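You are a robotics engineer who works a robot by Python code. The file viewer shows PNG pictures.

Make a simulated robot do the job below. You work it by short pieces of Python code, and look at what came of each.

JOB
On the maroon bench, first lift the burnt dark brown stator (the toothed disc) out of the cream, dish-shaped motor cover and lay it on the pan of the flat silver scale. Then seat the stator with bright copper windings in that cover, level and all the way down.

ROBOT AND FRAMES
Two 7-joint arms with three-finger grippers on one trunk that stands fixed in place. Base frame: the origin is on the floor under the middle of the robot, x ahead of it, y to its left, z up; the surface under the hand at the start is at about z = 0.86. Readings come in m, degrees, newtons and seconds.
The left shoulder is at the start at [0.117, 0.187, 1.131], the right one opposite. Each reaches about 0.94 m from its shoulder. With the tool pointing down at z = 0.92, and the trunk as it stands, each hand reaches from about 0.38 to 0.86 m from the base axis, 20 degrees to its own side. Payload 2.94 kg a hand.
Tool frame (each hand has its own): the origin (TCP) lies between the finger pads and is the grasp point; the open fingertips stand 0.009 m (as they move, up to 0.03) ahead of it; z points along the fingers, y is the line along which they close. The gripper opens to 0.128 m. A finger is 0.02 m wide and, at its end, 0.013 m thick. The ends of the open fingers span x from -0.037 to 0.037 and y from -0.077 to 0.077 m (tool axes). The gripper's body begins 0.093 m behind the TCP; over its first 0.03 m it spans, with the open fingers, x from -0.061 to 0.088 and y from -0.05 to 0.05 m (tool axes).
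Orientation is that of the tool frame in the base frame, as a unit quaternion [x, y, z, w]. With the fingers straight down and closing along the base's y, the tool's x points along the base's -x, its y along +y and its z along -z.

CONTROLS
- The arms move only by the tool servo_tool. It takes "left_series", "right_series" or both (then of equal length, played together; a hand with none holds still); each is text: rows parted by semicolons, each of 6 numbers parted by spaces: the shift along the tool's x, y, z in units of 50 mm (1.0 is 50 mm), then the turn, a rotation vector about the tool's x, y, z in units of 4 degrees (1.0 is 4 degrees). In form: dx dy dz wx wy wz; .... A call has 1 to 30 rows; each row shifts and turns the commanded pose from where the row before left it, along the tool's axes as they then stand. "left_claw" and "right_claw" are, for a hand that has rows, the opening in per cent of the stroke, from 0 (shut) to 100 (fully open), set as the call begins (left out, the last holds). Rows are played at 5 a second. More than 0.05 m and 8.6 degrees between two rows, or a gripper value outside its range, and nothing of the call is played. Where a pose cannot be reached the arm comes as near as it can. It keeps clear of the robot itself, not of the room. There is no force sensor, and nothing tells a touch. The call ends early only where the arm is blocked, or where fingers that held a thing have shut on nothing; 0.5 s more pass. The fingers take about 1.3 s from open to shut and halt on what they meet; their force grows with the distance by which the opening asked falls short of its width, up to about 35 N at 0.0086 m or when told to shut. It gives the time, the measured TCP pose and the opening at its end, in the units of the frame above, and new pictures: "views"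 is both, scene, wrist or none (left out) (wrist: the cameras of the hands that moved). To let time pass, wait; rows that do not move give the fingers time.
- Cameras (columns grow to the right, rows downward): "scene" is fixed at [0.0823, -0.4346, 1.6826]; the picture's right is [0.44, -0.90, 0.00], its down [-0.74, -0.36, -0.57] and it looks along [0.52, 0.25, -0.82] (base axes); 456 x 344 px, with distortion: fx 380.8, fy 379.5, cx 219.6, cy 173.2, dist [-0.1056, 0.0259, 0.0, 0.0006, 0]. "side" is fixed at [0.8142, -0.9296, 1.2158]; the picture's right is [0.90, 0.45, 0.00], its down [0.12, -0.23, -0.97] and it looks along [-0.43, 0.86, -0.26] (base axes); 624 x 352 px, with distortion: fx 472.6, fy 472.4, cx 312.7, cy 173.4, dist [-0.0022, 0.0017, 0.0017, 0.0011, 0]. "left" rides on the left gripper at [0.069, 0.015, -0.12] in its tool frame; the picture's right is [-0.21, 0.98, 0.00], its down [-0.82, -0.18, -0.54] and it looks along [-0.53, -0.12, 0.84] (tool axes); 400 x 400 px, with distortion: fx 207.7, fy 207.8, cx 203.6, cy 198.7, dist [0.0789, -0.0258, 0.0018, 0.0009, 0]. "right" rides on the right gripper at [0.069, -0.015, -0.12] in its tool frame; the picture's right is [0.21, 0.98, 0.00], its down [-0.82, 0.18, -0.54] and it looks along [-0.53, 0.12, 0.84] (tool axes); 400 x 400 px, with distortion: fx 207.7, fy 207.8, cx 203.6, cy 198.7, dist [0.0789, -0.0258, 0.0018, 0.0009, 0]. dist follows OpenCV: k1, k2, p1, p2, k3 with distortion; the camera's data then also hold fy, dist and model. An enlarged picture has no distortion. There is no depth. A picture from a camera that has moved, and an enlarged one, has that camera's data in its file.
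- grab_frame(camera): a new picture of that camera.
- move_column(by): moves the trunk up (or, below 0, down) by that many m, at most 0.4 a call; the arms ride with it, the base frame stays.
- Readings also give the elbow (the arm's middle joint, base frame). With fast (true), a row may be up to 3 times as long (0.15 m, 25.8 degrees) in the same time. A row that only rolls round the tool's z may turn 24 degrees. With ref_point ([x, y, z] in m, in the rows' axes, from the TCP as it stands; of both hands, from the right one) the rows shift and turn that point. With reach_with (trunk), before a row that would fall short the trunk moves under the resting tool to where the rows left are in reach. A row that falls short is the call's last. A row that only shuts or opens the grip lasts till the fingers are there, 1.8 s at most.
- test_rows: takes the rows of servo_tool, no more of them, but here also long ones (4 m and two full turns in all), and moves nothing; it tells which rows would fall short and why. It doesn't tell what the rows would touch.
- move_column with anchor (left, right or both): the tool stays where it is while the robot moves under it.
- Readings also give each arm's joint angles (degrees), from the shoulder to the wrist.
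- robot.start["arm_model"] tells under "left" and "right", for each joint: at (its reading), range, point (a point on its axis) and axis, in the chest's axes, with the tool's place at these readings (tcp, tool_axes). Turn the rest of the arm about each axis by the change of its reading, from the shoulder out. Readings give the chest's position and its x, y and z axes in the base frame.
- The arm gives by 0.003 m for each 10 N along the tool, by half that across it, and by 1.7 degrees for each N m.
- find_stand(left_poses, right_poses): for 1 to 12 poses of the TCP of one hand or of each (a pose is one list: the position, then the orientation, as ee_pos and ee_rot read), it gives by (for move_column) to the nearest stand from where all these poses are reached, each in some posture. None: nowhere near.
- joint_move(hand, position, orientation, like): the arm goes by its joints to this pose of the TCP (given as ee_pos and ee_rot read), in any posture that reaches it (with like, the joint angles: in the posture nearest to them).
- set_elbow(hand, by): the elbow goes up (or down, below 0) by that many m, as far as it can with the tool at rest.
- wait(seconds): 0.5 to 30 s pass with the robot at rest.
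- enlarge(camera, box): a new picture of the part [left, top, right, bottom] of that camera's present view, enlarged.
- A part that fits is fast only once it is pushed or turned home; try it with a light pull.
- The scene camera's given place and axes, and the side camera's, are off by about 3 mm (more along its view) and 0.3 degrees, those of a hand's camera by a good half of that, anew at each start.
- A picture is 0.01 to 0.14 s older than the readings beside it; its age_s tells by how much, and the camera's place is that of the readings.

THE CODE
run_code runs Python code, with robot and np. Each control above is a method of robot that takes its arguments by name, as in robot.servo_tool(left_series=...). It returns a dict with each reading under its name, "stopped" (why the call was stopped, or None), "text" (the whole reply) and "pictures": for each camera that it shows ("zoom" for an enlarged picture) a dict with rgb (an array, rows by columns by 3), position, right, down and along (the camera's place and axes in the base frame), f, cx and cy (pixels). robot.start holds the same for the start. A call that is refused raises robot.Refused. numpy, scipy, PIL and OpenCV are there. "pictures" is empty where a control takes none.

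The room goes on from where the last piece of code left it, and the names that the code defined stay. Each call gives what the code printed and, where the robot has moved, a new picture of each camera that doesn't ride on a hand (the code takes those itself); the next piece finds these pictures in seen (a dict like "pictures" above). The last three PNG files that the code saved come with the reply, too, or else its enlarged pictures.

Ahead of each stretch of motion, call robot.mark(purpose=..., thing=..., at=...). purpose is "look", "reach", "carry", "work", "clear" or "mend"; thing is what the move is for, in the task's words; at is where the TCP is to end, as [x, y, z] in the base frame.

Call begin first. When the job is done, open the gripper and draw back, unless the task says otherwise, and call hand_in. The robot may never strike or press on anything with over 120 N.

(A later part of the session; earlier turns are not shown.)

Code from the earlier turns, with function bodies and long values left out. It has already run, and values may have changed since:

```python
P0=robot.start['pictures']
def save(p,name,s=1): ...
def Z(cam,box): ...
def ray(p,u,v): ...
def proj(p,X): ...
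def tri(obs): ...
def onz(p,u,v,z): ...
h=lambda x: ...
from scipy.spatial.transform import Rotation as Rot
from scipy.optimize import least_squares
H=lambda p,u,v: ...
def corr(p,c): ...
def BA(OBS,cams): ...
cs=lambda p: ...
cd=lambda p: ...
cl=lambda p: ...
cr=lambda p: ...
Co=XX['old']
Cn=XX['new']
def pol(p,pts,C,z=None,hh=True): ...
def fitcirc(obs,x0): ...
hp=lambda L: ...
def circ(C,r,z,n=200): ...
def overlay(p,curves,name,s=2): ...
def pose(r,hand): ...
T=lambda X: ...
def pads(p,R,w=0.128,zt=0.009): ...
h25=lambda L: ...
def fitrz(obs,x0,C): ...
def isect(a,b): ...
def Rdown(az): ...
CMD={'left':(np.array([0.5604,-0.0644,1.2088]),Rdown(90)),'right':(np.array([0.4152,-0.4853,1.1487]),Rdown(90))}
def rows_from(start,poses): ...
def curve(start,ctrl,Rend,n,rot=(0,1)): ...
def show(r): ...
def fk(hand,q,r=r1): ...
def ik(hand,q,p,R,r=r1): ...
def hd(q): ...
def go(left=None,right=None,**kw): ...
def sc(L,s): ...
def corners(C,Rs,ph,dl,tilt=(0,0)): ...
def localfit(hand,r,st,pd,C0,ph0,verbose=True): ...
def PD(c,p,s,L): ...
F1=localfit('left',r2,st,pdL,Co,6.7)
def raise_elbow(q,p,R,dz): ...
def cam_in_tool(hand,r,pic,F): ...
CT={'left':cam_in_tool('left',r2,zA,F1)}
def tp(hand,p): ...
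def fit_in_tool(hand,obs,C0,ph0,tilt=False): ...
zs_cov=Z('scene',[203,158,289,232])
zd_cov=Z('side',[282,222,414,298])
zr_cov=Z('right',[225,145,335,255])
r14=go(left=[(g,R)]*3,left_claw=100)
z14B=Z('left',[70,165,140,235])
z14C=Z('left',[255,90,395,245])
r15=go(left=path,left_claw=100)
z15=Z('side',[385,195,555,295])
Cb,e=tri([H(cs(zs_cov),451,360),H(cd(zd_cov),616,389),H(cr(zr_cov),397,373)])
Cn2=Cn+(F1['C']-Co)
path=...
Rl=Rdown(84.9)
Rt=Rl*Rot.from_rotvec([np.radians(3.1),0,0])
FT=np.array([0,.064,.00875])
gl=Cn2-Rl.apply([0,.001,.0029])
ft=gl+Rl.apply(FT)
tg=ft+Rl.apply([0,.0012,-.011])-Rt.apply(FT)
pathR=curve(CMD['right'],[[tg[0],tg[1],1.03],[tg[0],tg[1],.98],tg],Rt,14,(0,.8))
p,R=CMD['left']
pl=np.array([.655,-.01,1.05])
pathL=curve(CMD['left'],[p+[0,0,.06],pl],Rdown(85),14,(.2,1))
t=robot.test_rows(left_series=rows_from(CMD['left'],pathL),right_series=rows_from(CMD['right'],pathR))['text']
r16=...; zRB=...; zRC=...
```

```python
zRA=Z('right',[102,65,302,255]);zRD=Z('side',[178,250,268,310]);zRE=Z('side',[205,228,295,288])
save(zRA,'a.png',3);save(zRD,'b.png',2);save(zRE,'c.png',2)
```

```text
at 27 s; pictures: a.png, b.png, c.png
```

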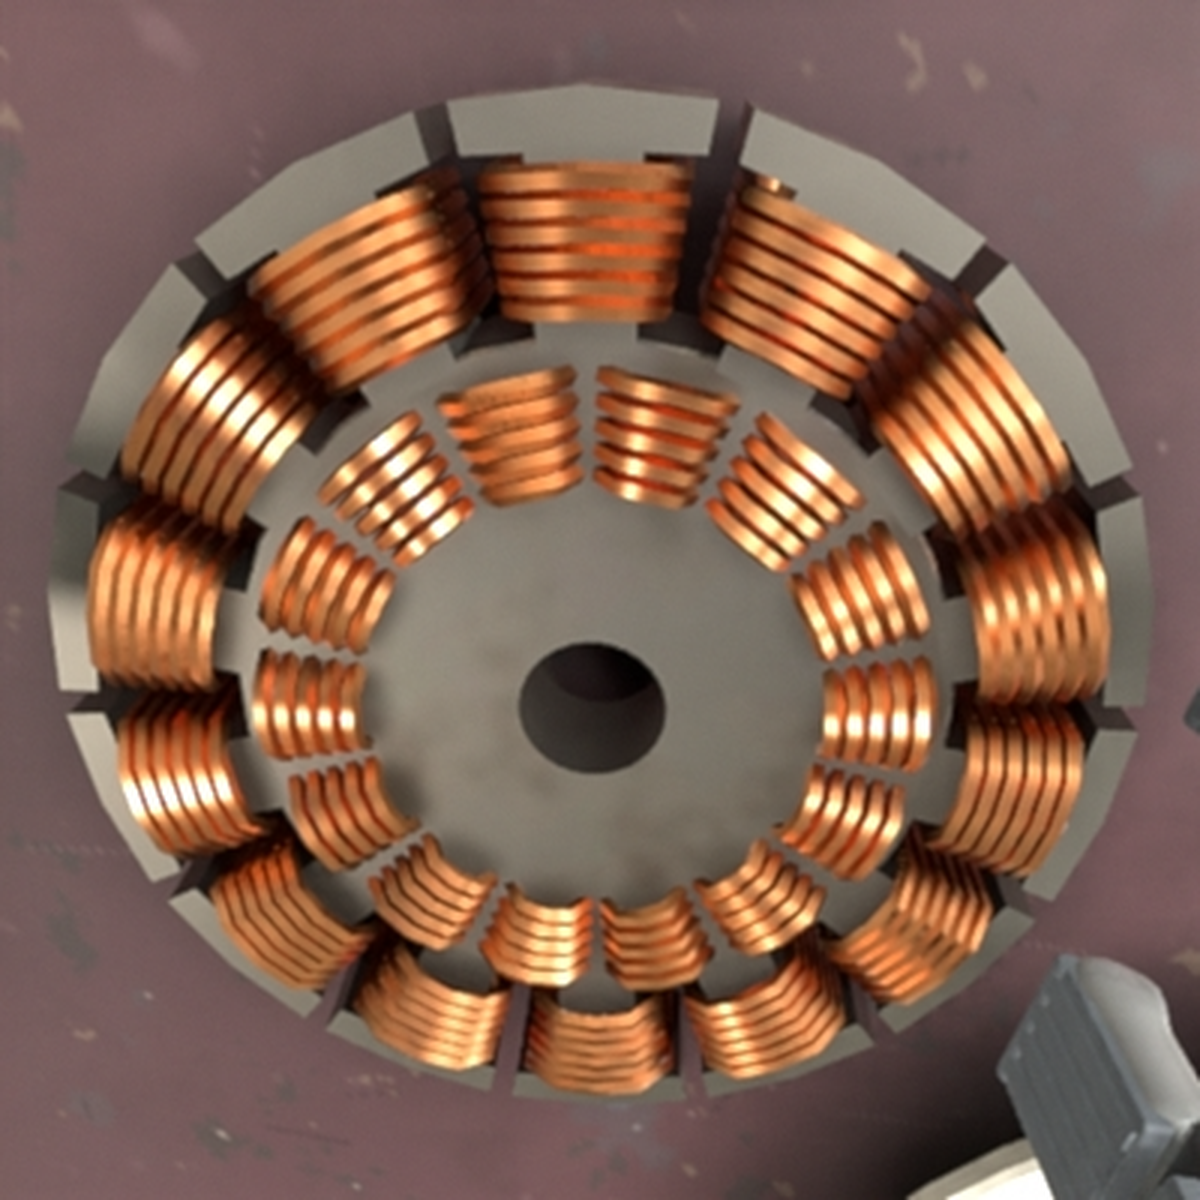

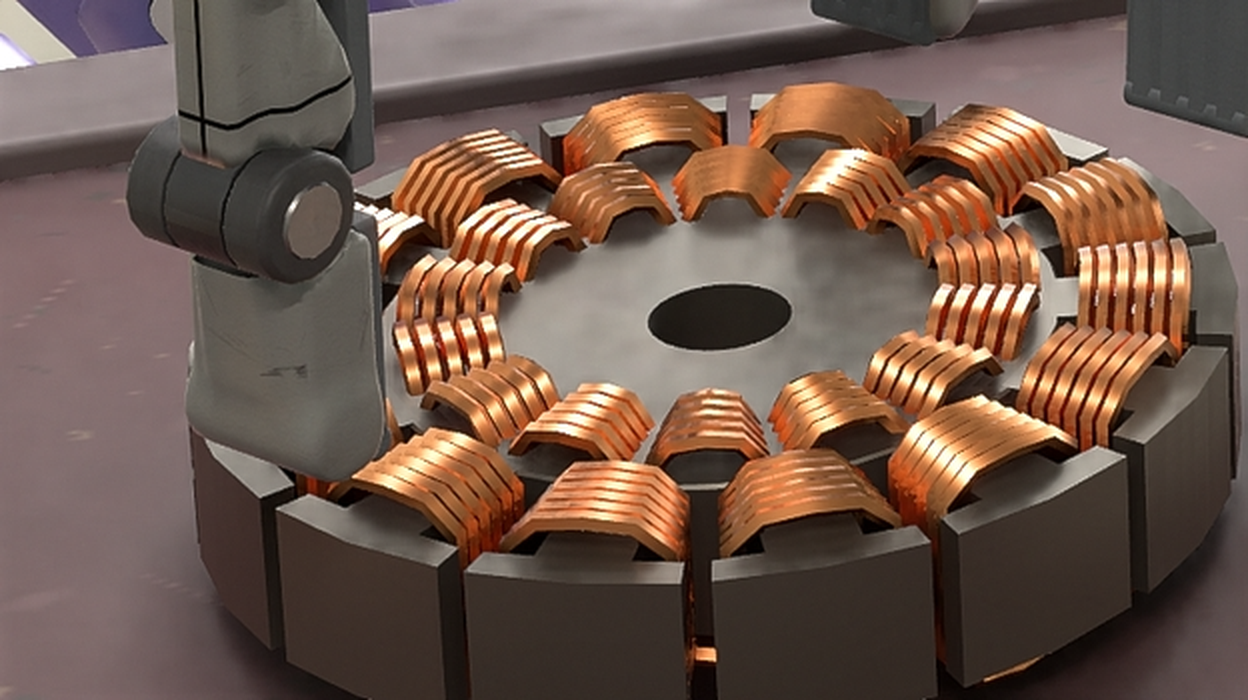

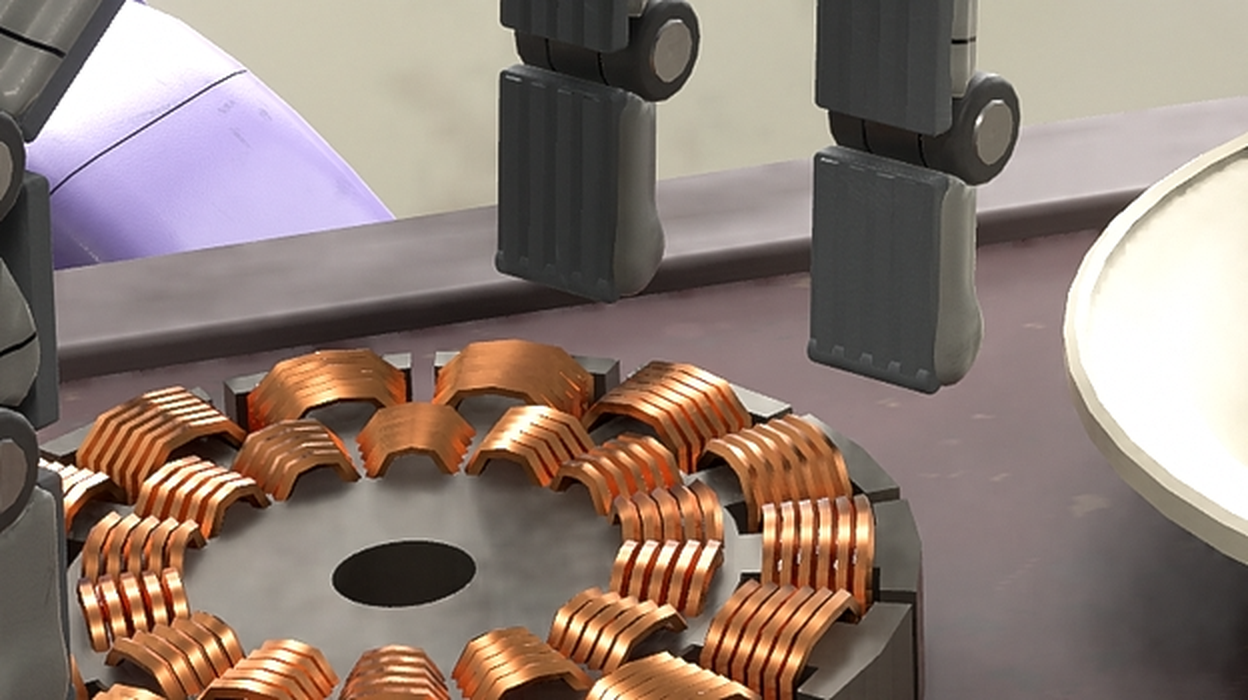

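```python
stR=[('right',zRA,sc([(592.5,710.5),(446,101),(719,99),(754,106),(986,244),(1009,264),(1133,467),(1142,495),(1145,706),(1137,732),(1049,902),(1033,920),(891,1034),(871,1045),(325,1033),(306,1019),(169,901),(155,882),(66,714),(59,689),(59,486),(67,459),(176,264),(194,242),(413,111)],3),True),
('right',zRB,sc([(585,211),(570,257),(572,571),(584,610)],2),False),
('right',zRC,sc([(466,33),(476,73),(482,349),(472,384),(357,609),(335,633),(152,784),(122,798)],3),False),
('side',zRD,sc([(720,316.5),(259,498),(276,512),(437,566),(465,571),(684,582),(714,580),(932,542),(958,534),(1127,457),(1142,445),(1227,347),(1222,243),(1213,231),(1109,150),(935,102),(751,94),(726,96),(540,124)],2),True)]
pdR=PD('right',zRB,2,[(.01,1,-1,0,(463,331)),(-.01,-1,-1,0,(476,599)),(.01,1,-1,1,(217,517))])+\
PD('right',zRC,3,[(.037,1,1,0,(648,151)),(.017,-1,1,0,(531,368)),(.037,1,1,1,(857,314)),(.017,-1,1,1,(701,558)),(-.017,1,1,0,(368,681)),(-.037,-1,1,0,(283,834)),(-.017,1,1,1,(481,902)),(-.037,-1,1,1,(386,1063))])+\
PD('side',zRD,2,[(-.01,-1,-1,0,(391,449)),(-.01,-1,-1,1,(376,219))])+\
PD('side',zRE,2,[(.037,1,1,0,(496,268)),(.017,-1,1,0,(608,301)),(.037,1,1,1,(500,69)),(.017,-1,1,1,(612,97)),(-.017,1,1,0,(808,356)),(-.037,-1,1,0,(930,391)),(-.017,1,1,1,(815,151)),(-.037,-1,1,1,(936,184))])
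F2=localfit('right',r16,stR,pdR,Cn2,20.6)
CT['right']=cam_in_tool('right',r16,zRA,F2);print(CT['right'],F2['C']-Cn2)
```

```text
cost 38.22742058403878 173 C [ 0.4227 -0.4189  0.8851] R 0.06512616439699932 ph 20.719446100957743 1.502117356999243 
dp [ 0.0002 -0.0001  0.0006] dr [ 0.0732  0.0066 -0.0161] W 0.12921160791687808 0.13144467417955594 L 0.02868215015698035 e 0.00012473068836215393 
ch [ 0.0005 -0.0013  0.0048  0.      0.004  -0.0035] cd [-0.0026  0.0024 -0.0003 -0.0006  0.      0.0008] 
stator in tool mm [-1.6383  1.0916 19.5505]
[ 0.3 -0.9  1.9  0.   1.3 -1.2 -0.3  1.   0.5  0.3  0.7 -0.8  0.3 -0.1  0.9  0.6  0.1 -0.1  0.3  0.  -0.2  0.6  0.7  0.1  0.9  0.2  1.9 -0.2 -2.2
  0.4 -0.5 -0.5  0.1 -1.   0.4 -0.7 -0.2  0.2 -0.3  1.3 -0.3  1.5  0.2  2.4 -0.3  2.1 -0.3  0.3 -1.5 -0.3 -0.5 -0.2  0.  -0.8  0.   1.   0.2  1.2
  0.2 -0.2  0.8 -0.9  0.5 -1.5 -0.4  0.5 -0.8  0.1  0.4 -1.4 -0.1  0.  -1.   0.8 -0.3  0.3 -0.2 -1.   0.  -0.8 -0.7 -1.1  0.1 -0.5 -0.2 -0.   0.1
  0.4  0.5 -0.6  0.2  0.3  0.4 -0.1  0.1  0.9  0.2  0.1 -2.1  0.3  0.7 -0.9  0.6 -1.7  0.8 -1.6  0.9 -0.4  0.1 -0.   0.  -0.3 -0.7  1.  -0.7  0.2
  0.3  0.5 -1.1  1.7 -0.7 -0.4 -0.8  0.2  0.   0.6  0.   0.5 -0.4 -0.9 -0.3 -0.5  0.4 -1.  -0.8  0.2 -0.4 -0.5 -0.6 -0.1  0.1  0.8  0.   0.2  1.7
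 -0.6  0.   1.2 -0.8  1.3  1.1 -0.3  0.4  0.4 -0.3  1.2  0.1  0.3  0.3 -0.  -0.4  0.1  0.9  0.2  1.4  0.   0.4 -1.1 -0.1 -0.5  0.6 -0.6 -0.2]
{'position': array([ 0.0679, -0.0125, -0.1172]), 'right': array([ 0.2185,  0.9757, -0.0019]), 'down': array([-0.8212,  0.1828, -0.5405]), 'along': array([-0.5271,  0.1197,  0.8414])} [ 0.0002 -0.0005 -0.0019]
at 27 s; pictures: none, as the robot has not moved
```

```python
p,R=CMD['right'];Cc=p+R.apply(F2['rel']);OFF=Cc-F2['C'];print(Cc,OFF)
gl=Cc-Rl.apply([0,.00105,.0029]);ft=gl+Rl.apply(FT)
def fpose(dy,up,tilt):
    Q=Rl*Rot.from_rotvec([np.radians(tilt),0,0]);return (ft+Rl.apply([0,dy,-up])-Q.apply(FT),Q)
print(Rl.inv().apply(p+R.apply(FT)-ft)*1000)
path=[fpose(.0012,.011,3.1),fpose(.0012,.0075,3.1),fpose(.0011,.004,3.1),fpose(.0008,.0012,3.1),fpose(.0001,0,3.1),fpose(-.00025,0,2.8),fpose(-.00025,0,2.1),fpose(-.00025,0,1.2),fpose(-.0001,0,.4),fpose(0,0,0)]
t=robot.test_rows(right_series=rows_from(CMD['right'],path))['text'];print(t)
if 'short' not in t:
    robot.mark(purpose='reach',thing='stator with bright copper windings',at=[float(x) for x in gl])
    r17=go(right=path,right_claw=100)
    z17B=Z('right',[50,125,135,210]);z17C=Z('right',[235,135,385,285]);z17D=Z('side',[172,240,296,322])
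    save(z17B,'a.png',2);save(z17C,'b.png',3);save(z17D,'c.png',2)
```

```text
[ 0.4242 -0.4178  0.8848] [ 0.0015  0.0011 -0.0004]
[  1.6383   0.4505 -13.2327]
every row is in reach
t 29.0 stopped None
left [ 0.6551 -0.009   1.0517] err mm [0.1 1.  1.7] rot err [-0.1145  0.005   0.0707] w 0.1278 [154.9, 44.7, -112.3, 74.3, -51.8, 81.1, -134.4] [0.4247, 0.2354, 1.3213]
right [ 0.4243 -0.4188  0.887 ] err mm [ 0.2123  0.0641 -0.6553] rot err [-0.1145  0.0051 -0.2872] w 0.1278 [-44.7, 99.8, 70.0, 118.6, 97.7, -77.4, 34.4] [0.1207, -0.5529, 1.1947]
[0.0693, -0.0006, 1.1159]
at 29 s; pictures: scene, side, a.png, b.png, c.png
```

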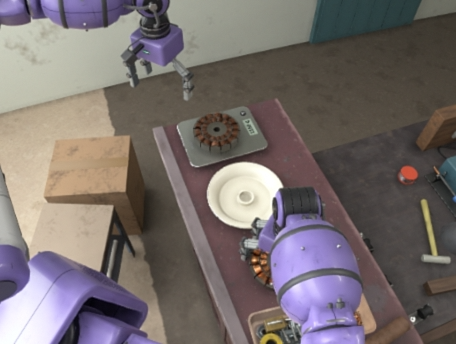

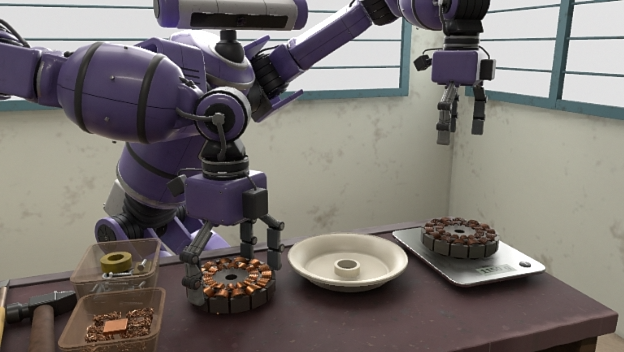

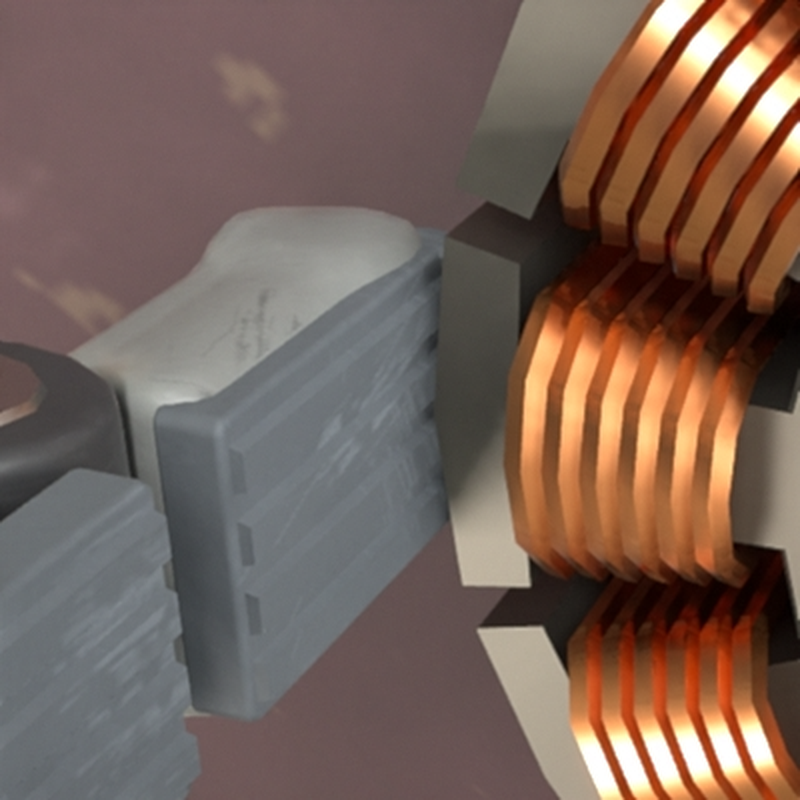

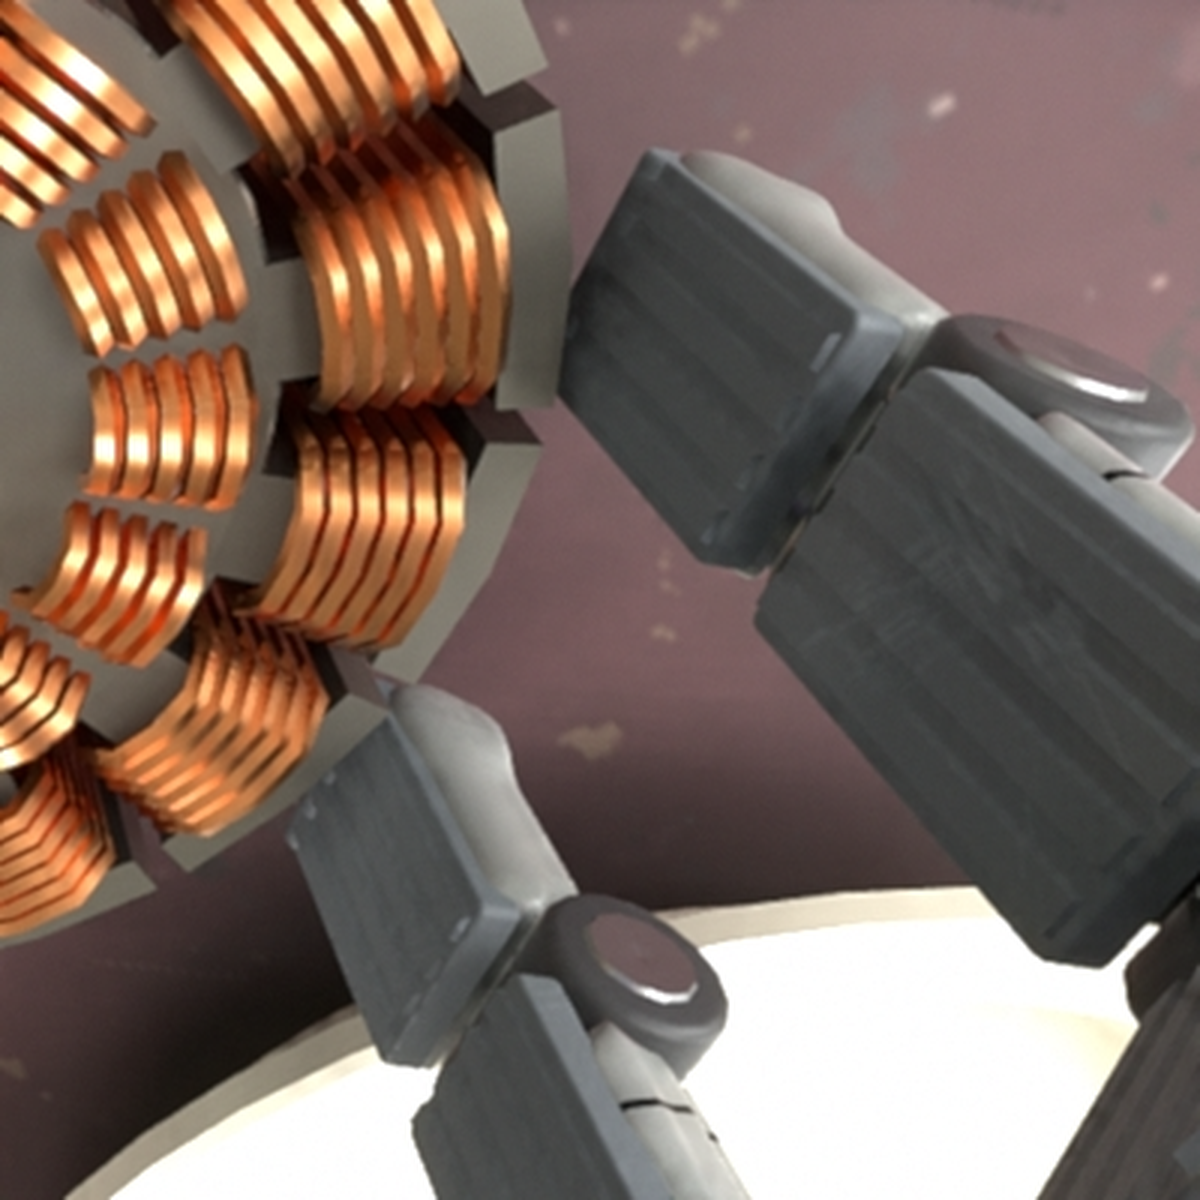

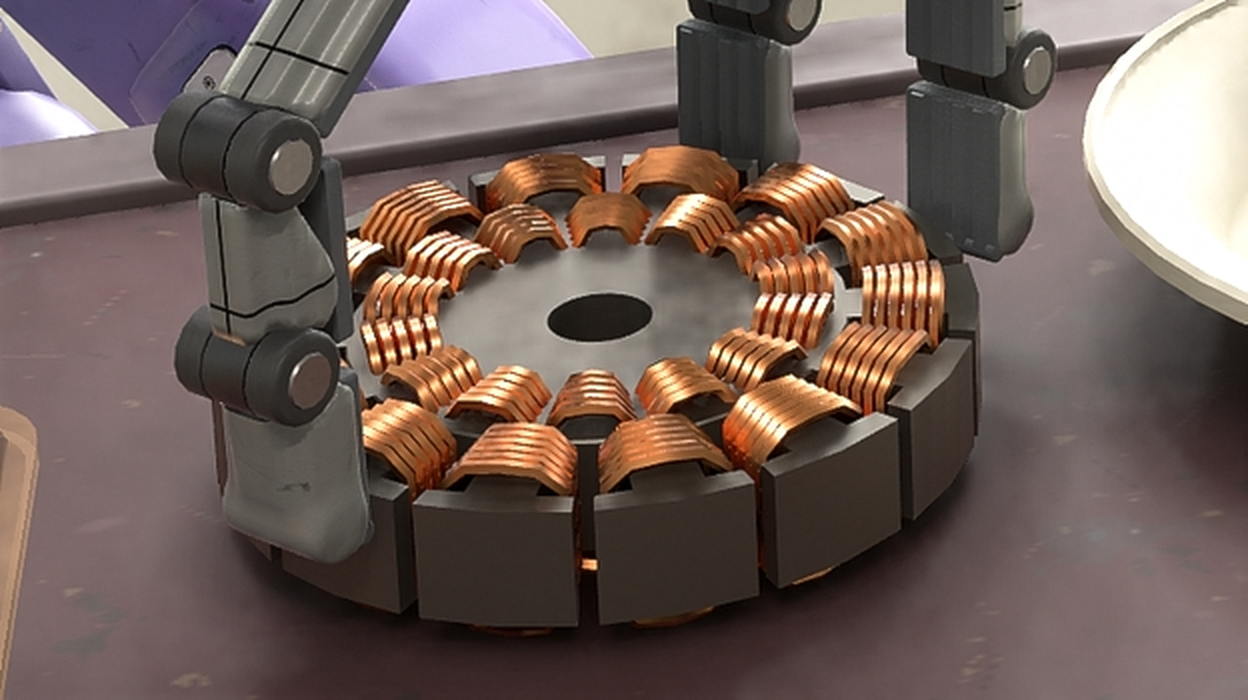

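```python
x17=fit_in_tool('right',[(z17B,sc([(460,188),(443,238),(461,585),(477,628)],2)),(z17C,sc([(549,66),(558,109),(555,405),(543,446),(409,688),(159,889),(191,873)],3))],[0,0.001,.003],0,True)
p,R=CMD['right']
if 0.0015<x17[2]<0.004:
    r18=go(right=[(p,R)]*3,right_claw=0)
    z18B=Z('right',[50,125,135,210]);z18C=Z('right',[235,135,385,285]);save(z18B,'a.png',2);save(z18C,'b.png',3)
Cseat=Cc+(Co-Cn)+[.0002,.0002,0];seat=Cseat-Rl.apply(x17[:3]);print(seat)
hv=seat+[0,0,.010]
ctrl=[p+[0,0,.06],p+[0,0,.07],p+[0,0,.07],hv+[0,0,.045],hv+[0,0,.045],hv+[0,0,.04],hv]
pathC=curve(CMD['right'],ctrl,Rl,20)
for P,Q in pathC: print(P,round(float(np.hypot(*(P-seat)[:2])),4),'coil bottom over rim',round(P[2]-seat[2]+.871-.8943,4))
print(robot.test_rows(right_series=rows_from(CMD['right'],pathC+[(seat-[0,0,.004],Rl)]))['text'])
```

```text
stator in tool mm [0.4171 0.9652 1.8886] ph -0.34905224041178695 tilt [-0.1938 -0.0091] rms 0.7008050901577535
t 30.4 stopped None
left [ 0.6551 -0.0089  1.0517] err mm [0.1 1.1 1.7] rot err [-0.1145  0.005   0.0707] w 0.1278 [154.9, 44.7, -112.3, 74.3, -51.8, 81.1, -134.4] [0.4247, 0.2354, 1.3213]
right [ 0.4225 -0.4178  0.8878] err mm [-1.5877  1.0641  0.1447] rot err [-0.1196 -0.1094 -0.1728] w 0.1266 [-44.6, 99.6, 70.0, 118.7, 97.7, -77.4, 34.4] [0.1223, -0.5497, 1.1938]
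[0.0692, -0.0004, 1.1159]
[ 0.5531 -0.2833  0.8961]
[ 0.4241 -0.4189  0.8896] 0.1871 coil bottom over rim -0.0298
[ 0.4241 -0.4189  0.8952] 0.1871 coil bottom over rim -0.0242
[ 0.4241 -0.4188  0.9039] 0.1871 coil bottom over rim -0.0155
[ 0.4242 -0.4187  0.9155] 0.1869 coil bottom over rim -0.0039
[ 0.4253 -0.4176  0.9294] 0.1853 coil bottom over rim 0.01
[ 0.431  -0.4116  0.9427] 0.1771 coil bottom over rim 0.0233
[ 0.4422 -0.3999  0.9492] 0.1609 coil bottom over rim 0.0298
[ 0.455  -0.3864  0.9517] 0.1423 coil bottom over rim 0.0323
[ 0.4685 -0.3722  0.9527] 0.1227 coil bottom over rim 0.0333
[ 0.4823 -0.3577  0.9528] 0.1027 coil bottom over rim 0.0334
[ 0.4961 -0.3432  0.9523] 0.0827 coil bottom over rim 0.033
[ 0.5096 -0.329   0.9514] 0.0631 coil bottom over rim 0.032
[ 0.5225 -0.3155  0.9499] 0.0443 coil bottom over rim 0.0305
[ 0.5345 -0.3028  0.9476] 0.0269 coil bottom over rim 0.0282
[ 0.5451 -0.2917  0.9433] 0.0115 coil bottom over rim 0.0239
[ 0.5518 -0.2847  0.9337] 0.0019 coil bottom over rim 0.0144
[ 0.553  -0.2834  0.9223] 0.0001 coil bottom over rim 0.003
[ 0.5531 -0.2834  0.9136] 0.0 coil bottom over rim -0.0058
[ 0.5531 -0.2833  0.908 ] 0.0 coil bottom over rim -0.0114
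[ 0.5531 -0.2833  0.9061] 0.0 coil bottom over rim -0.0133
every row is in reach
at 30 s; pictures: scene, side, a.png, b.png
```

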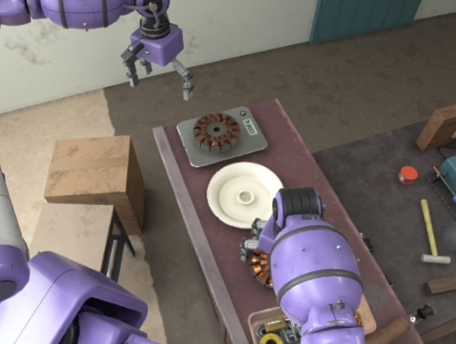

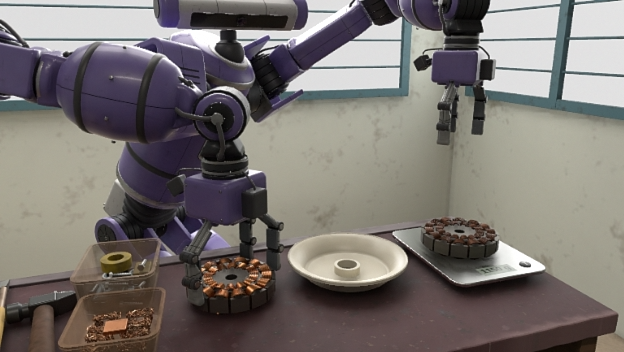

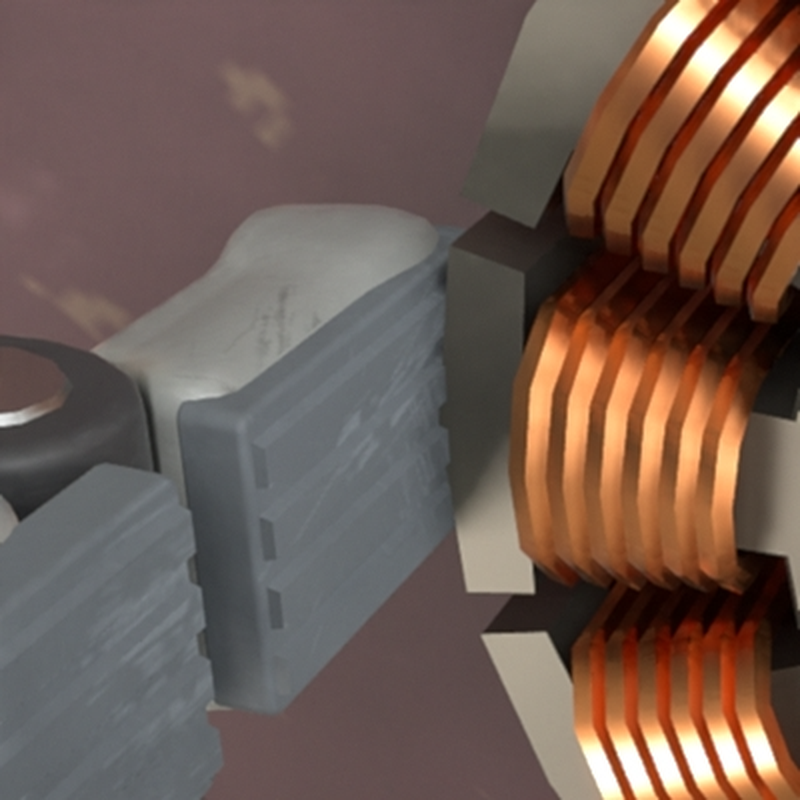

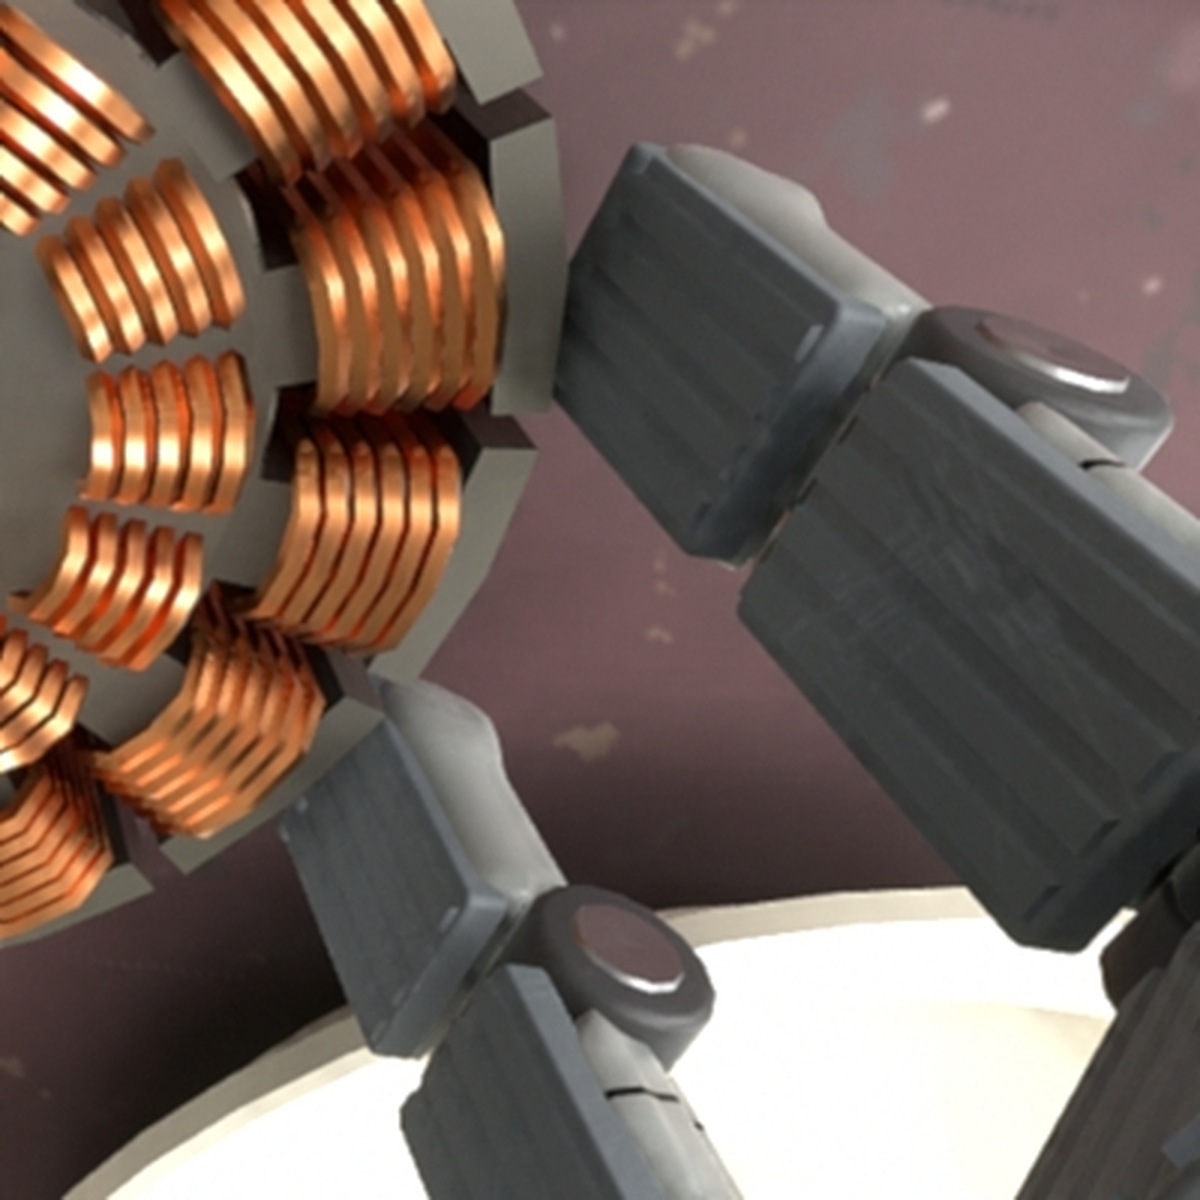

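```python
robot.mark(purpose='carry',thing='stator with bright copper windings',at=[float(x) for x in seat])
r19=go(right=pathC,right_claw=0,views='wrist')
z19A=Z('right',[45,0,360,290]);z19D=Z('side',[280,200,420,295]);z19B=Z('right',[50,125,135,210]);z19C=Z('right',[235,135,385,285])
save(z19A,'a.png',3);save(z19D,'b.png',2);save(z19C,'c.png',3)
```

```text
t 35.0 stopped None
left [ 0.6577 -0.0097  1.0506] err mm [2.7 0.3 0.6] rot err [-0.1095  0.1195  0.0707] w 0.1278 [154.8, 44.7, -112.3, 74.3, -51.8, 81.1, -134.3] [0.4247, 0.2354, 1.3213]
right [ 0.5531 -0.2825  0.9055] err mm [ 0.0243  0.8496 -0.5769] rot err [-0.1094  0.1196 -0.1728] w 0.1266 [-46.4, 128.6, 76.2, 103.4, 103.9, -76.1, 47.1] [0.287, -0.4818, 1.2172]
[0.0707, -0.0009, 1.1172]
at 35 s; pictures: scene, side, a.png, b.png, c.png
```

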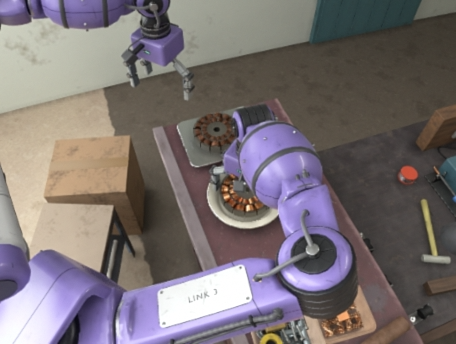

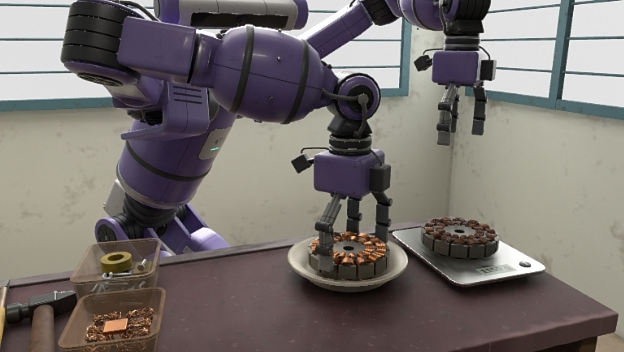

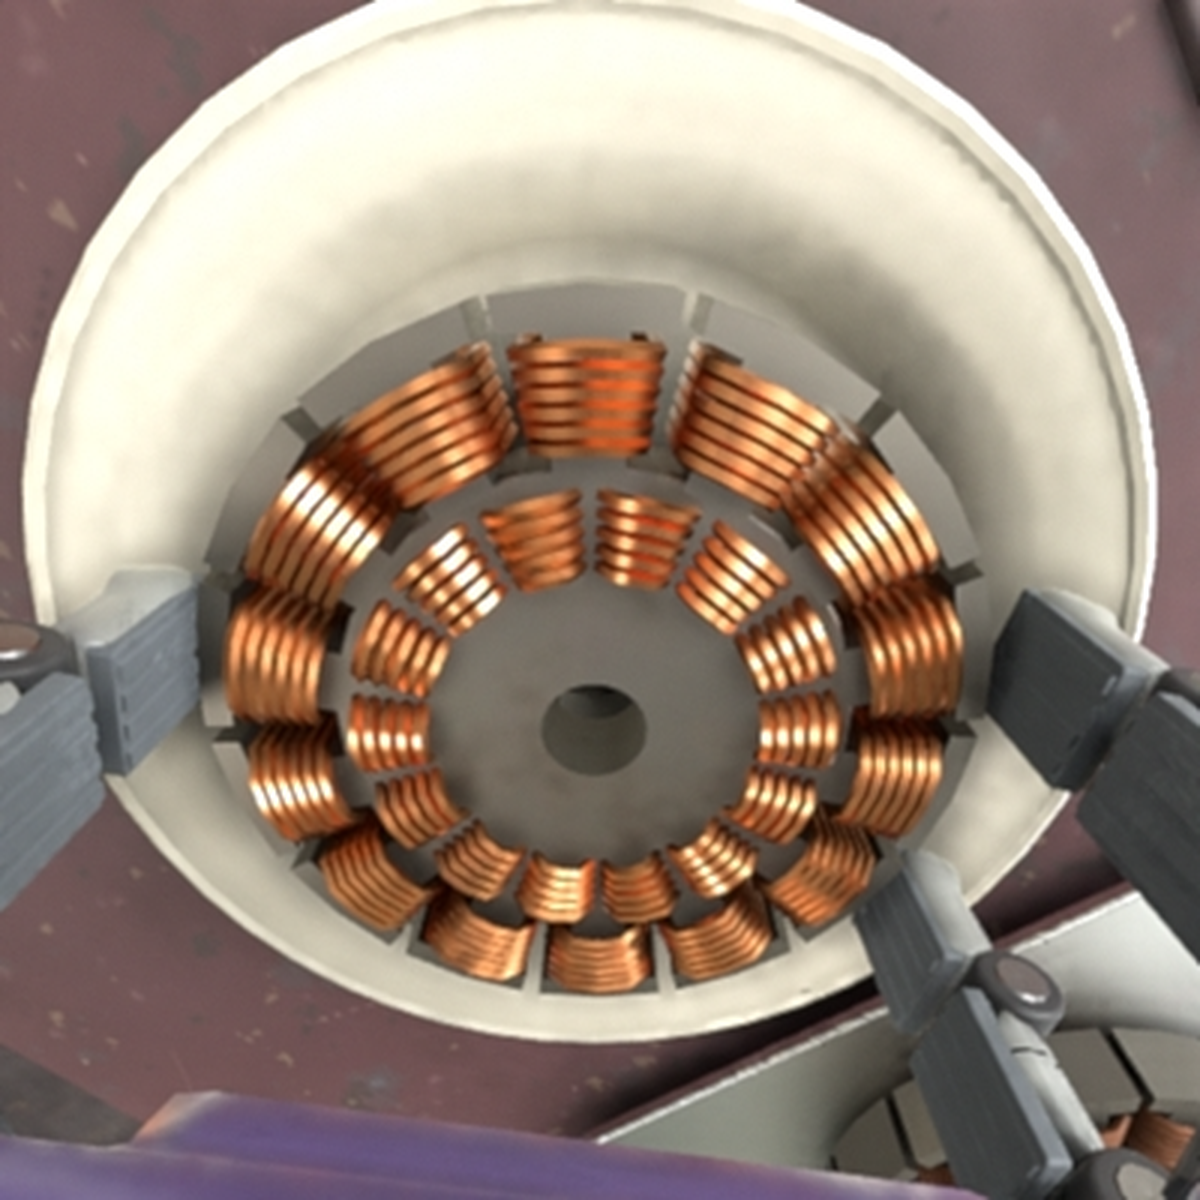

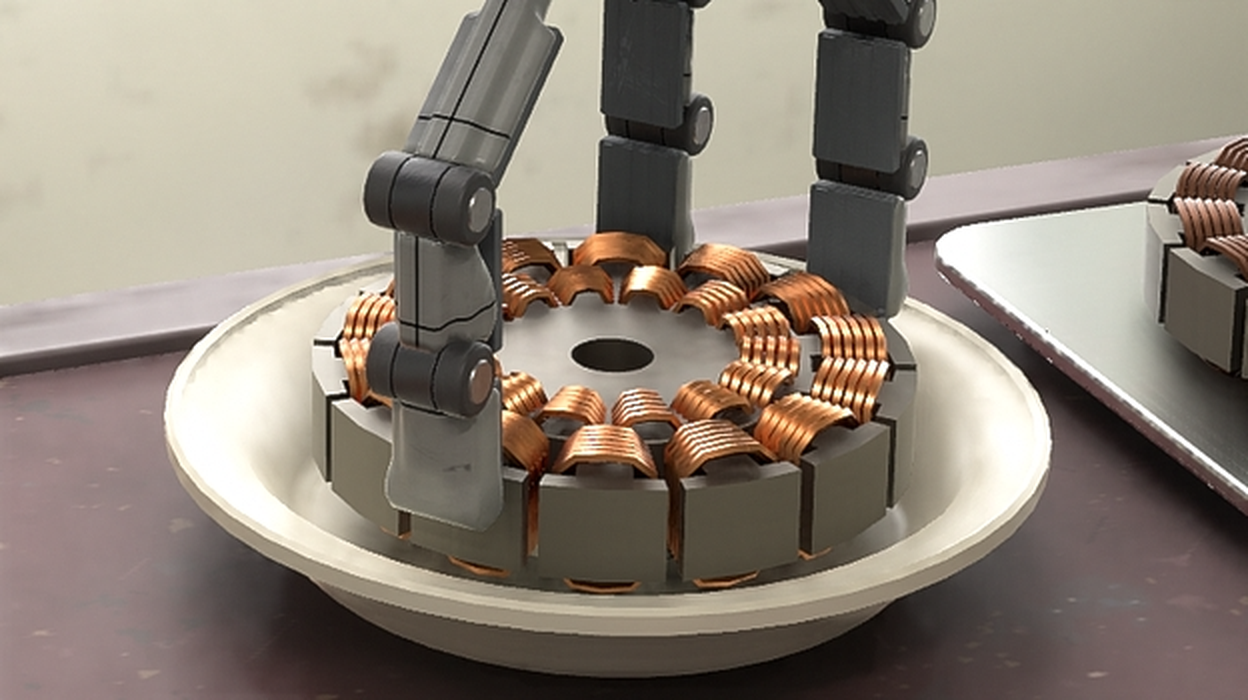

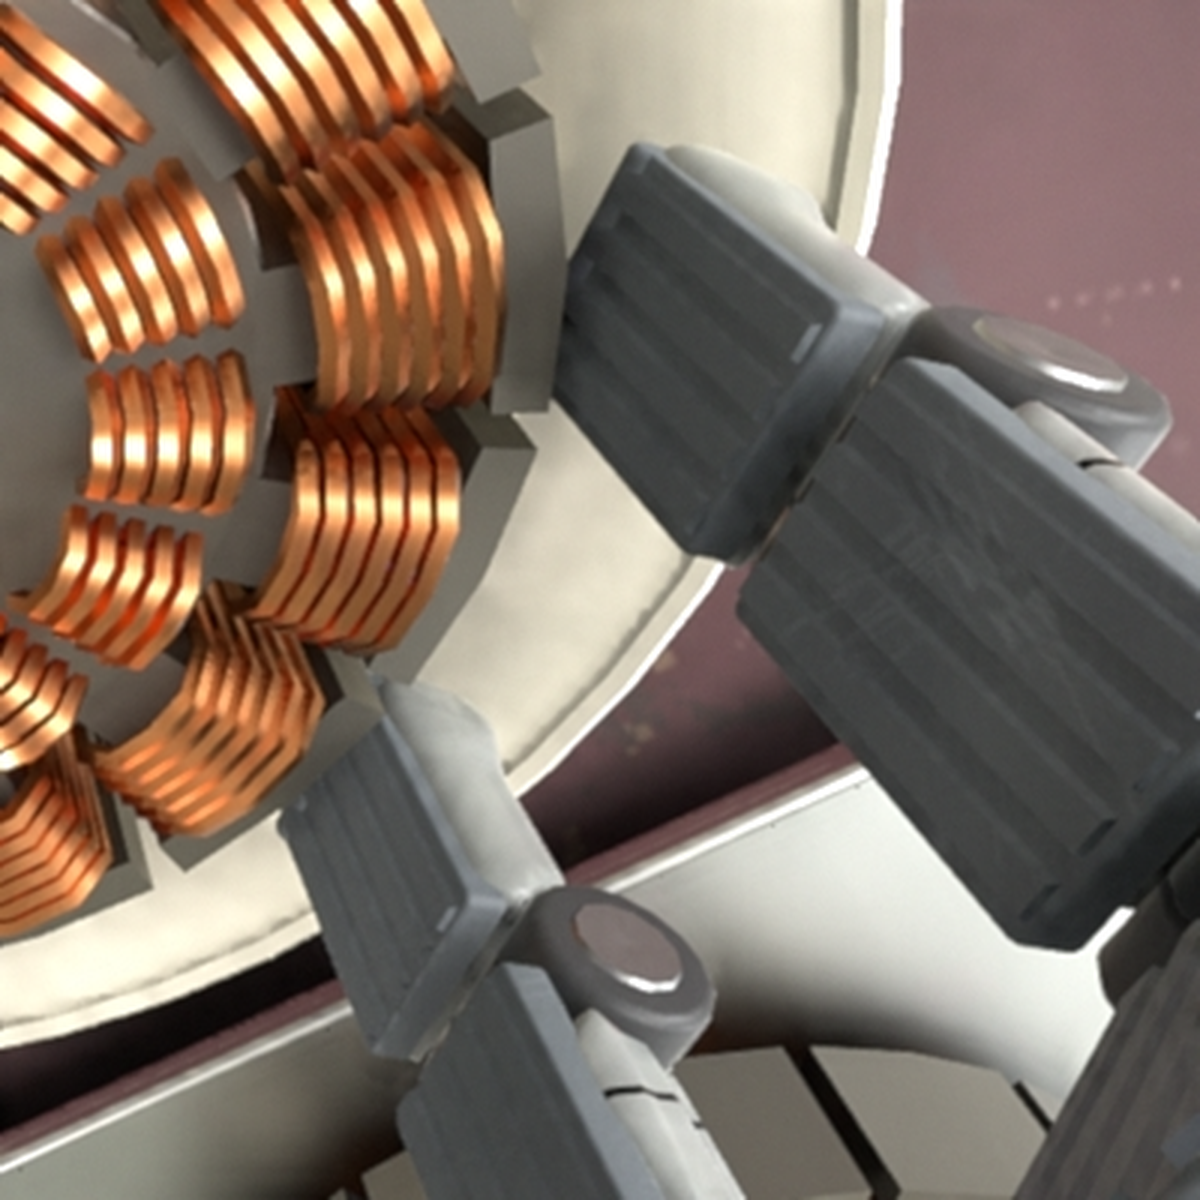

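```python
x19=fit_in_tool('right',[(z18B,sc([(464,197),(448,246),(466,591),(482,634)],2)),(z19C,sc([(544,74),(553,117),(549,410),(536,450),(153,889),(185,872)],3))],[0,0.001,.002],0,True)
def fitrim(p,pts,z0,rfix=None):
    def res(x):
        out=[]
        for u,v in pts:
            X=onz(p,u,v,x[2]);out.append(np.hypot(*(X[:2]-x[:2]))-(rfix or x[3]))
        return np.r_[np.array(out)/.0002,(x[2]-z0)/(1 if rfix else .0001),(x[3]-.0955)]
    s=least_squares(res,[0,0,z0,.0955],x_scale=.001);print('rim',s.x*1000,np.round(s.fun,1));return s.x
pts=sc([(23,490),(30,395),(85,245),(205,102),(380,0),(797,0),(965,100),(1090,250),(1150,410),(1158,500),(1148,610),(125,815),(240,925),(400,1008),(620,1044),(780,1019)],3)
for dz in(.009,.010,.011): xr=fitrim(tp('right',z19A),pts,x19[2]+dz);print('  offset base mm',Rl.apply(np.r_[xr[:2]-x19[:2],0])*1000)
z19S=Z('scene',[203,158,289,232]);save(z19S,'a.png',2.5)
```

```text
stator in tool mm [-0.2781  1.1766  2.4375] ph -0.2168502188138606 tilt [0.1529 0.1759] rms 0.4650092203074928
rim [ 2.2289  0.1922 11.4302 93.6819] [-0.8  1.4  1.6  0.1 -0.5  0.2 -0.5 -0.6 -0.1 -1.1 -1.1  3.1 -1.9 -5.9 -0.1  6.2 -0.1 -0. ]
  offset base mm [-2.5846 -0.7577  0.    ]
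rim [ 1.7185  0.2907 12.4301 94.4104] [-0.8  1.4  1.6  0.1 -0.5  0.2 -0.5 -0.6 -0.1 -1.1 -1.1  3.1 -2.  -5.9 -0.1  6.2 -0.1 -0. ]
  offset base mm [-2.0675 -0.7049  0.    ]
rim [ 1.2081  0.3892 13.43   95.1388] [-0.8  1.4  1.6  0.1 -0.5  0.2 -0.5 -0.6 -0.1 -1.1 -1.1  3.1 -2.  -6.  -0.1  6.2 -0.1 -0. ]
  offset base mm [-1.5503 -0.6522  0.    ]
at 35 s; pictures: a.png
```

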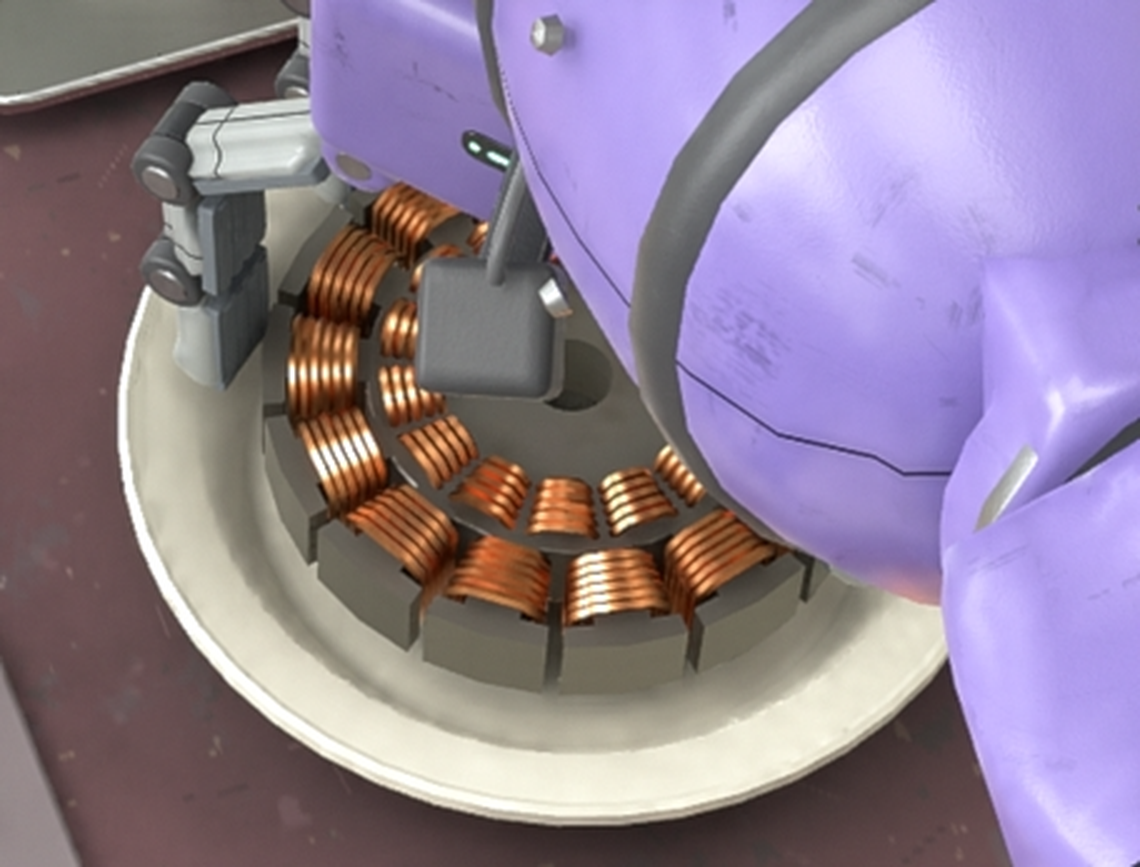

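```python
s25=lambda p,u,v:(p,*sc([(u,v)],2.5)[0])
Xo,e1=tri([s25(cs(z19S),569.5,401),H(cd(z19D),604,387)]);Xn,e2=tri([s25(cs(z19S),569.5,374.5),H(cd(z19D),612.5,355)])
print(Xo,e1,Xn,e2,(Xo-Xn)*1000)
dxy=((Xo-Xn)[:2]+[.0002,.0002]+np.array([-.0017,-.00065]))/2;dz=(Xo-Xn)[2];print(dxy,dz)
p,R=CMD['right']
if np.linalg.norm(dxy-[-.0017,-.00065])<.0006 and -.011<dz<-.006:
    seat=p+np.r_[dxy,dz]
    path=[(p+np.r_[dxy*a,(dz-.004)*b],R) for a,b in[(.5,.06),(.9,.2),(1,.4),(1,.6),(1,.78),(1,.92),(1,1)]]
    robot.mark(purpose='carry',thing='stator with bright copper windings',at=[float(x) for x in seat])
    r20=go(right=path,right_claw=0)
    z20A=Z('right',[35,0,370,300]);z20D=Z('side',[280,200,420,295]);z20H=Z('side',[365,222,415,264])
    save(z20A,'a.png',3);save(z20D,'b.png',2);save(z20H,'c.png',2)
```

```text
[ 0.5509 -0.2846  0.8968] [0.0, 0.0] [ 0.5524 -0.2835  0.9042] [0.0, 0.0] [-1.4795 -1.104  -7.4075]
[-0.0015 -0.0008] -0.007407494166166928
t 36.5 stopped None
left [ 0.6568 -0.0084  1.052 ] err mm [1.8 1.6 2. ] rot err [-0.1145  0.005   0.0707] w 0.1278 [154.8, 44.7, -112.3, 74.3, -51.8, 81.1, -134.3] [0.4247, 0.2354, 1.3213]
right [ 0.5502 -0.2828  0.8973] err mm [-1.3859  1.3266  2.6306] rot err [ 0.4579 -0.0204 -0.0583] w 0.1266 [-46.9, 128.5, 75.6, 103.6, 103.8, -74.7, 46.8] [0.2875, -0.4802, 1.2173]
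[0.0692, -0.0003, 1.1175]
at 37 s; pictures: scene, side, a.png, b.png, c.png
```

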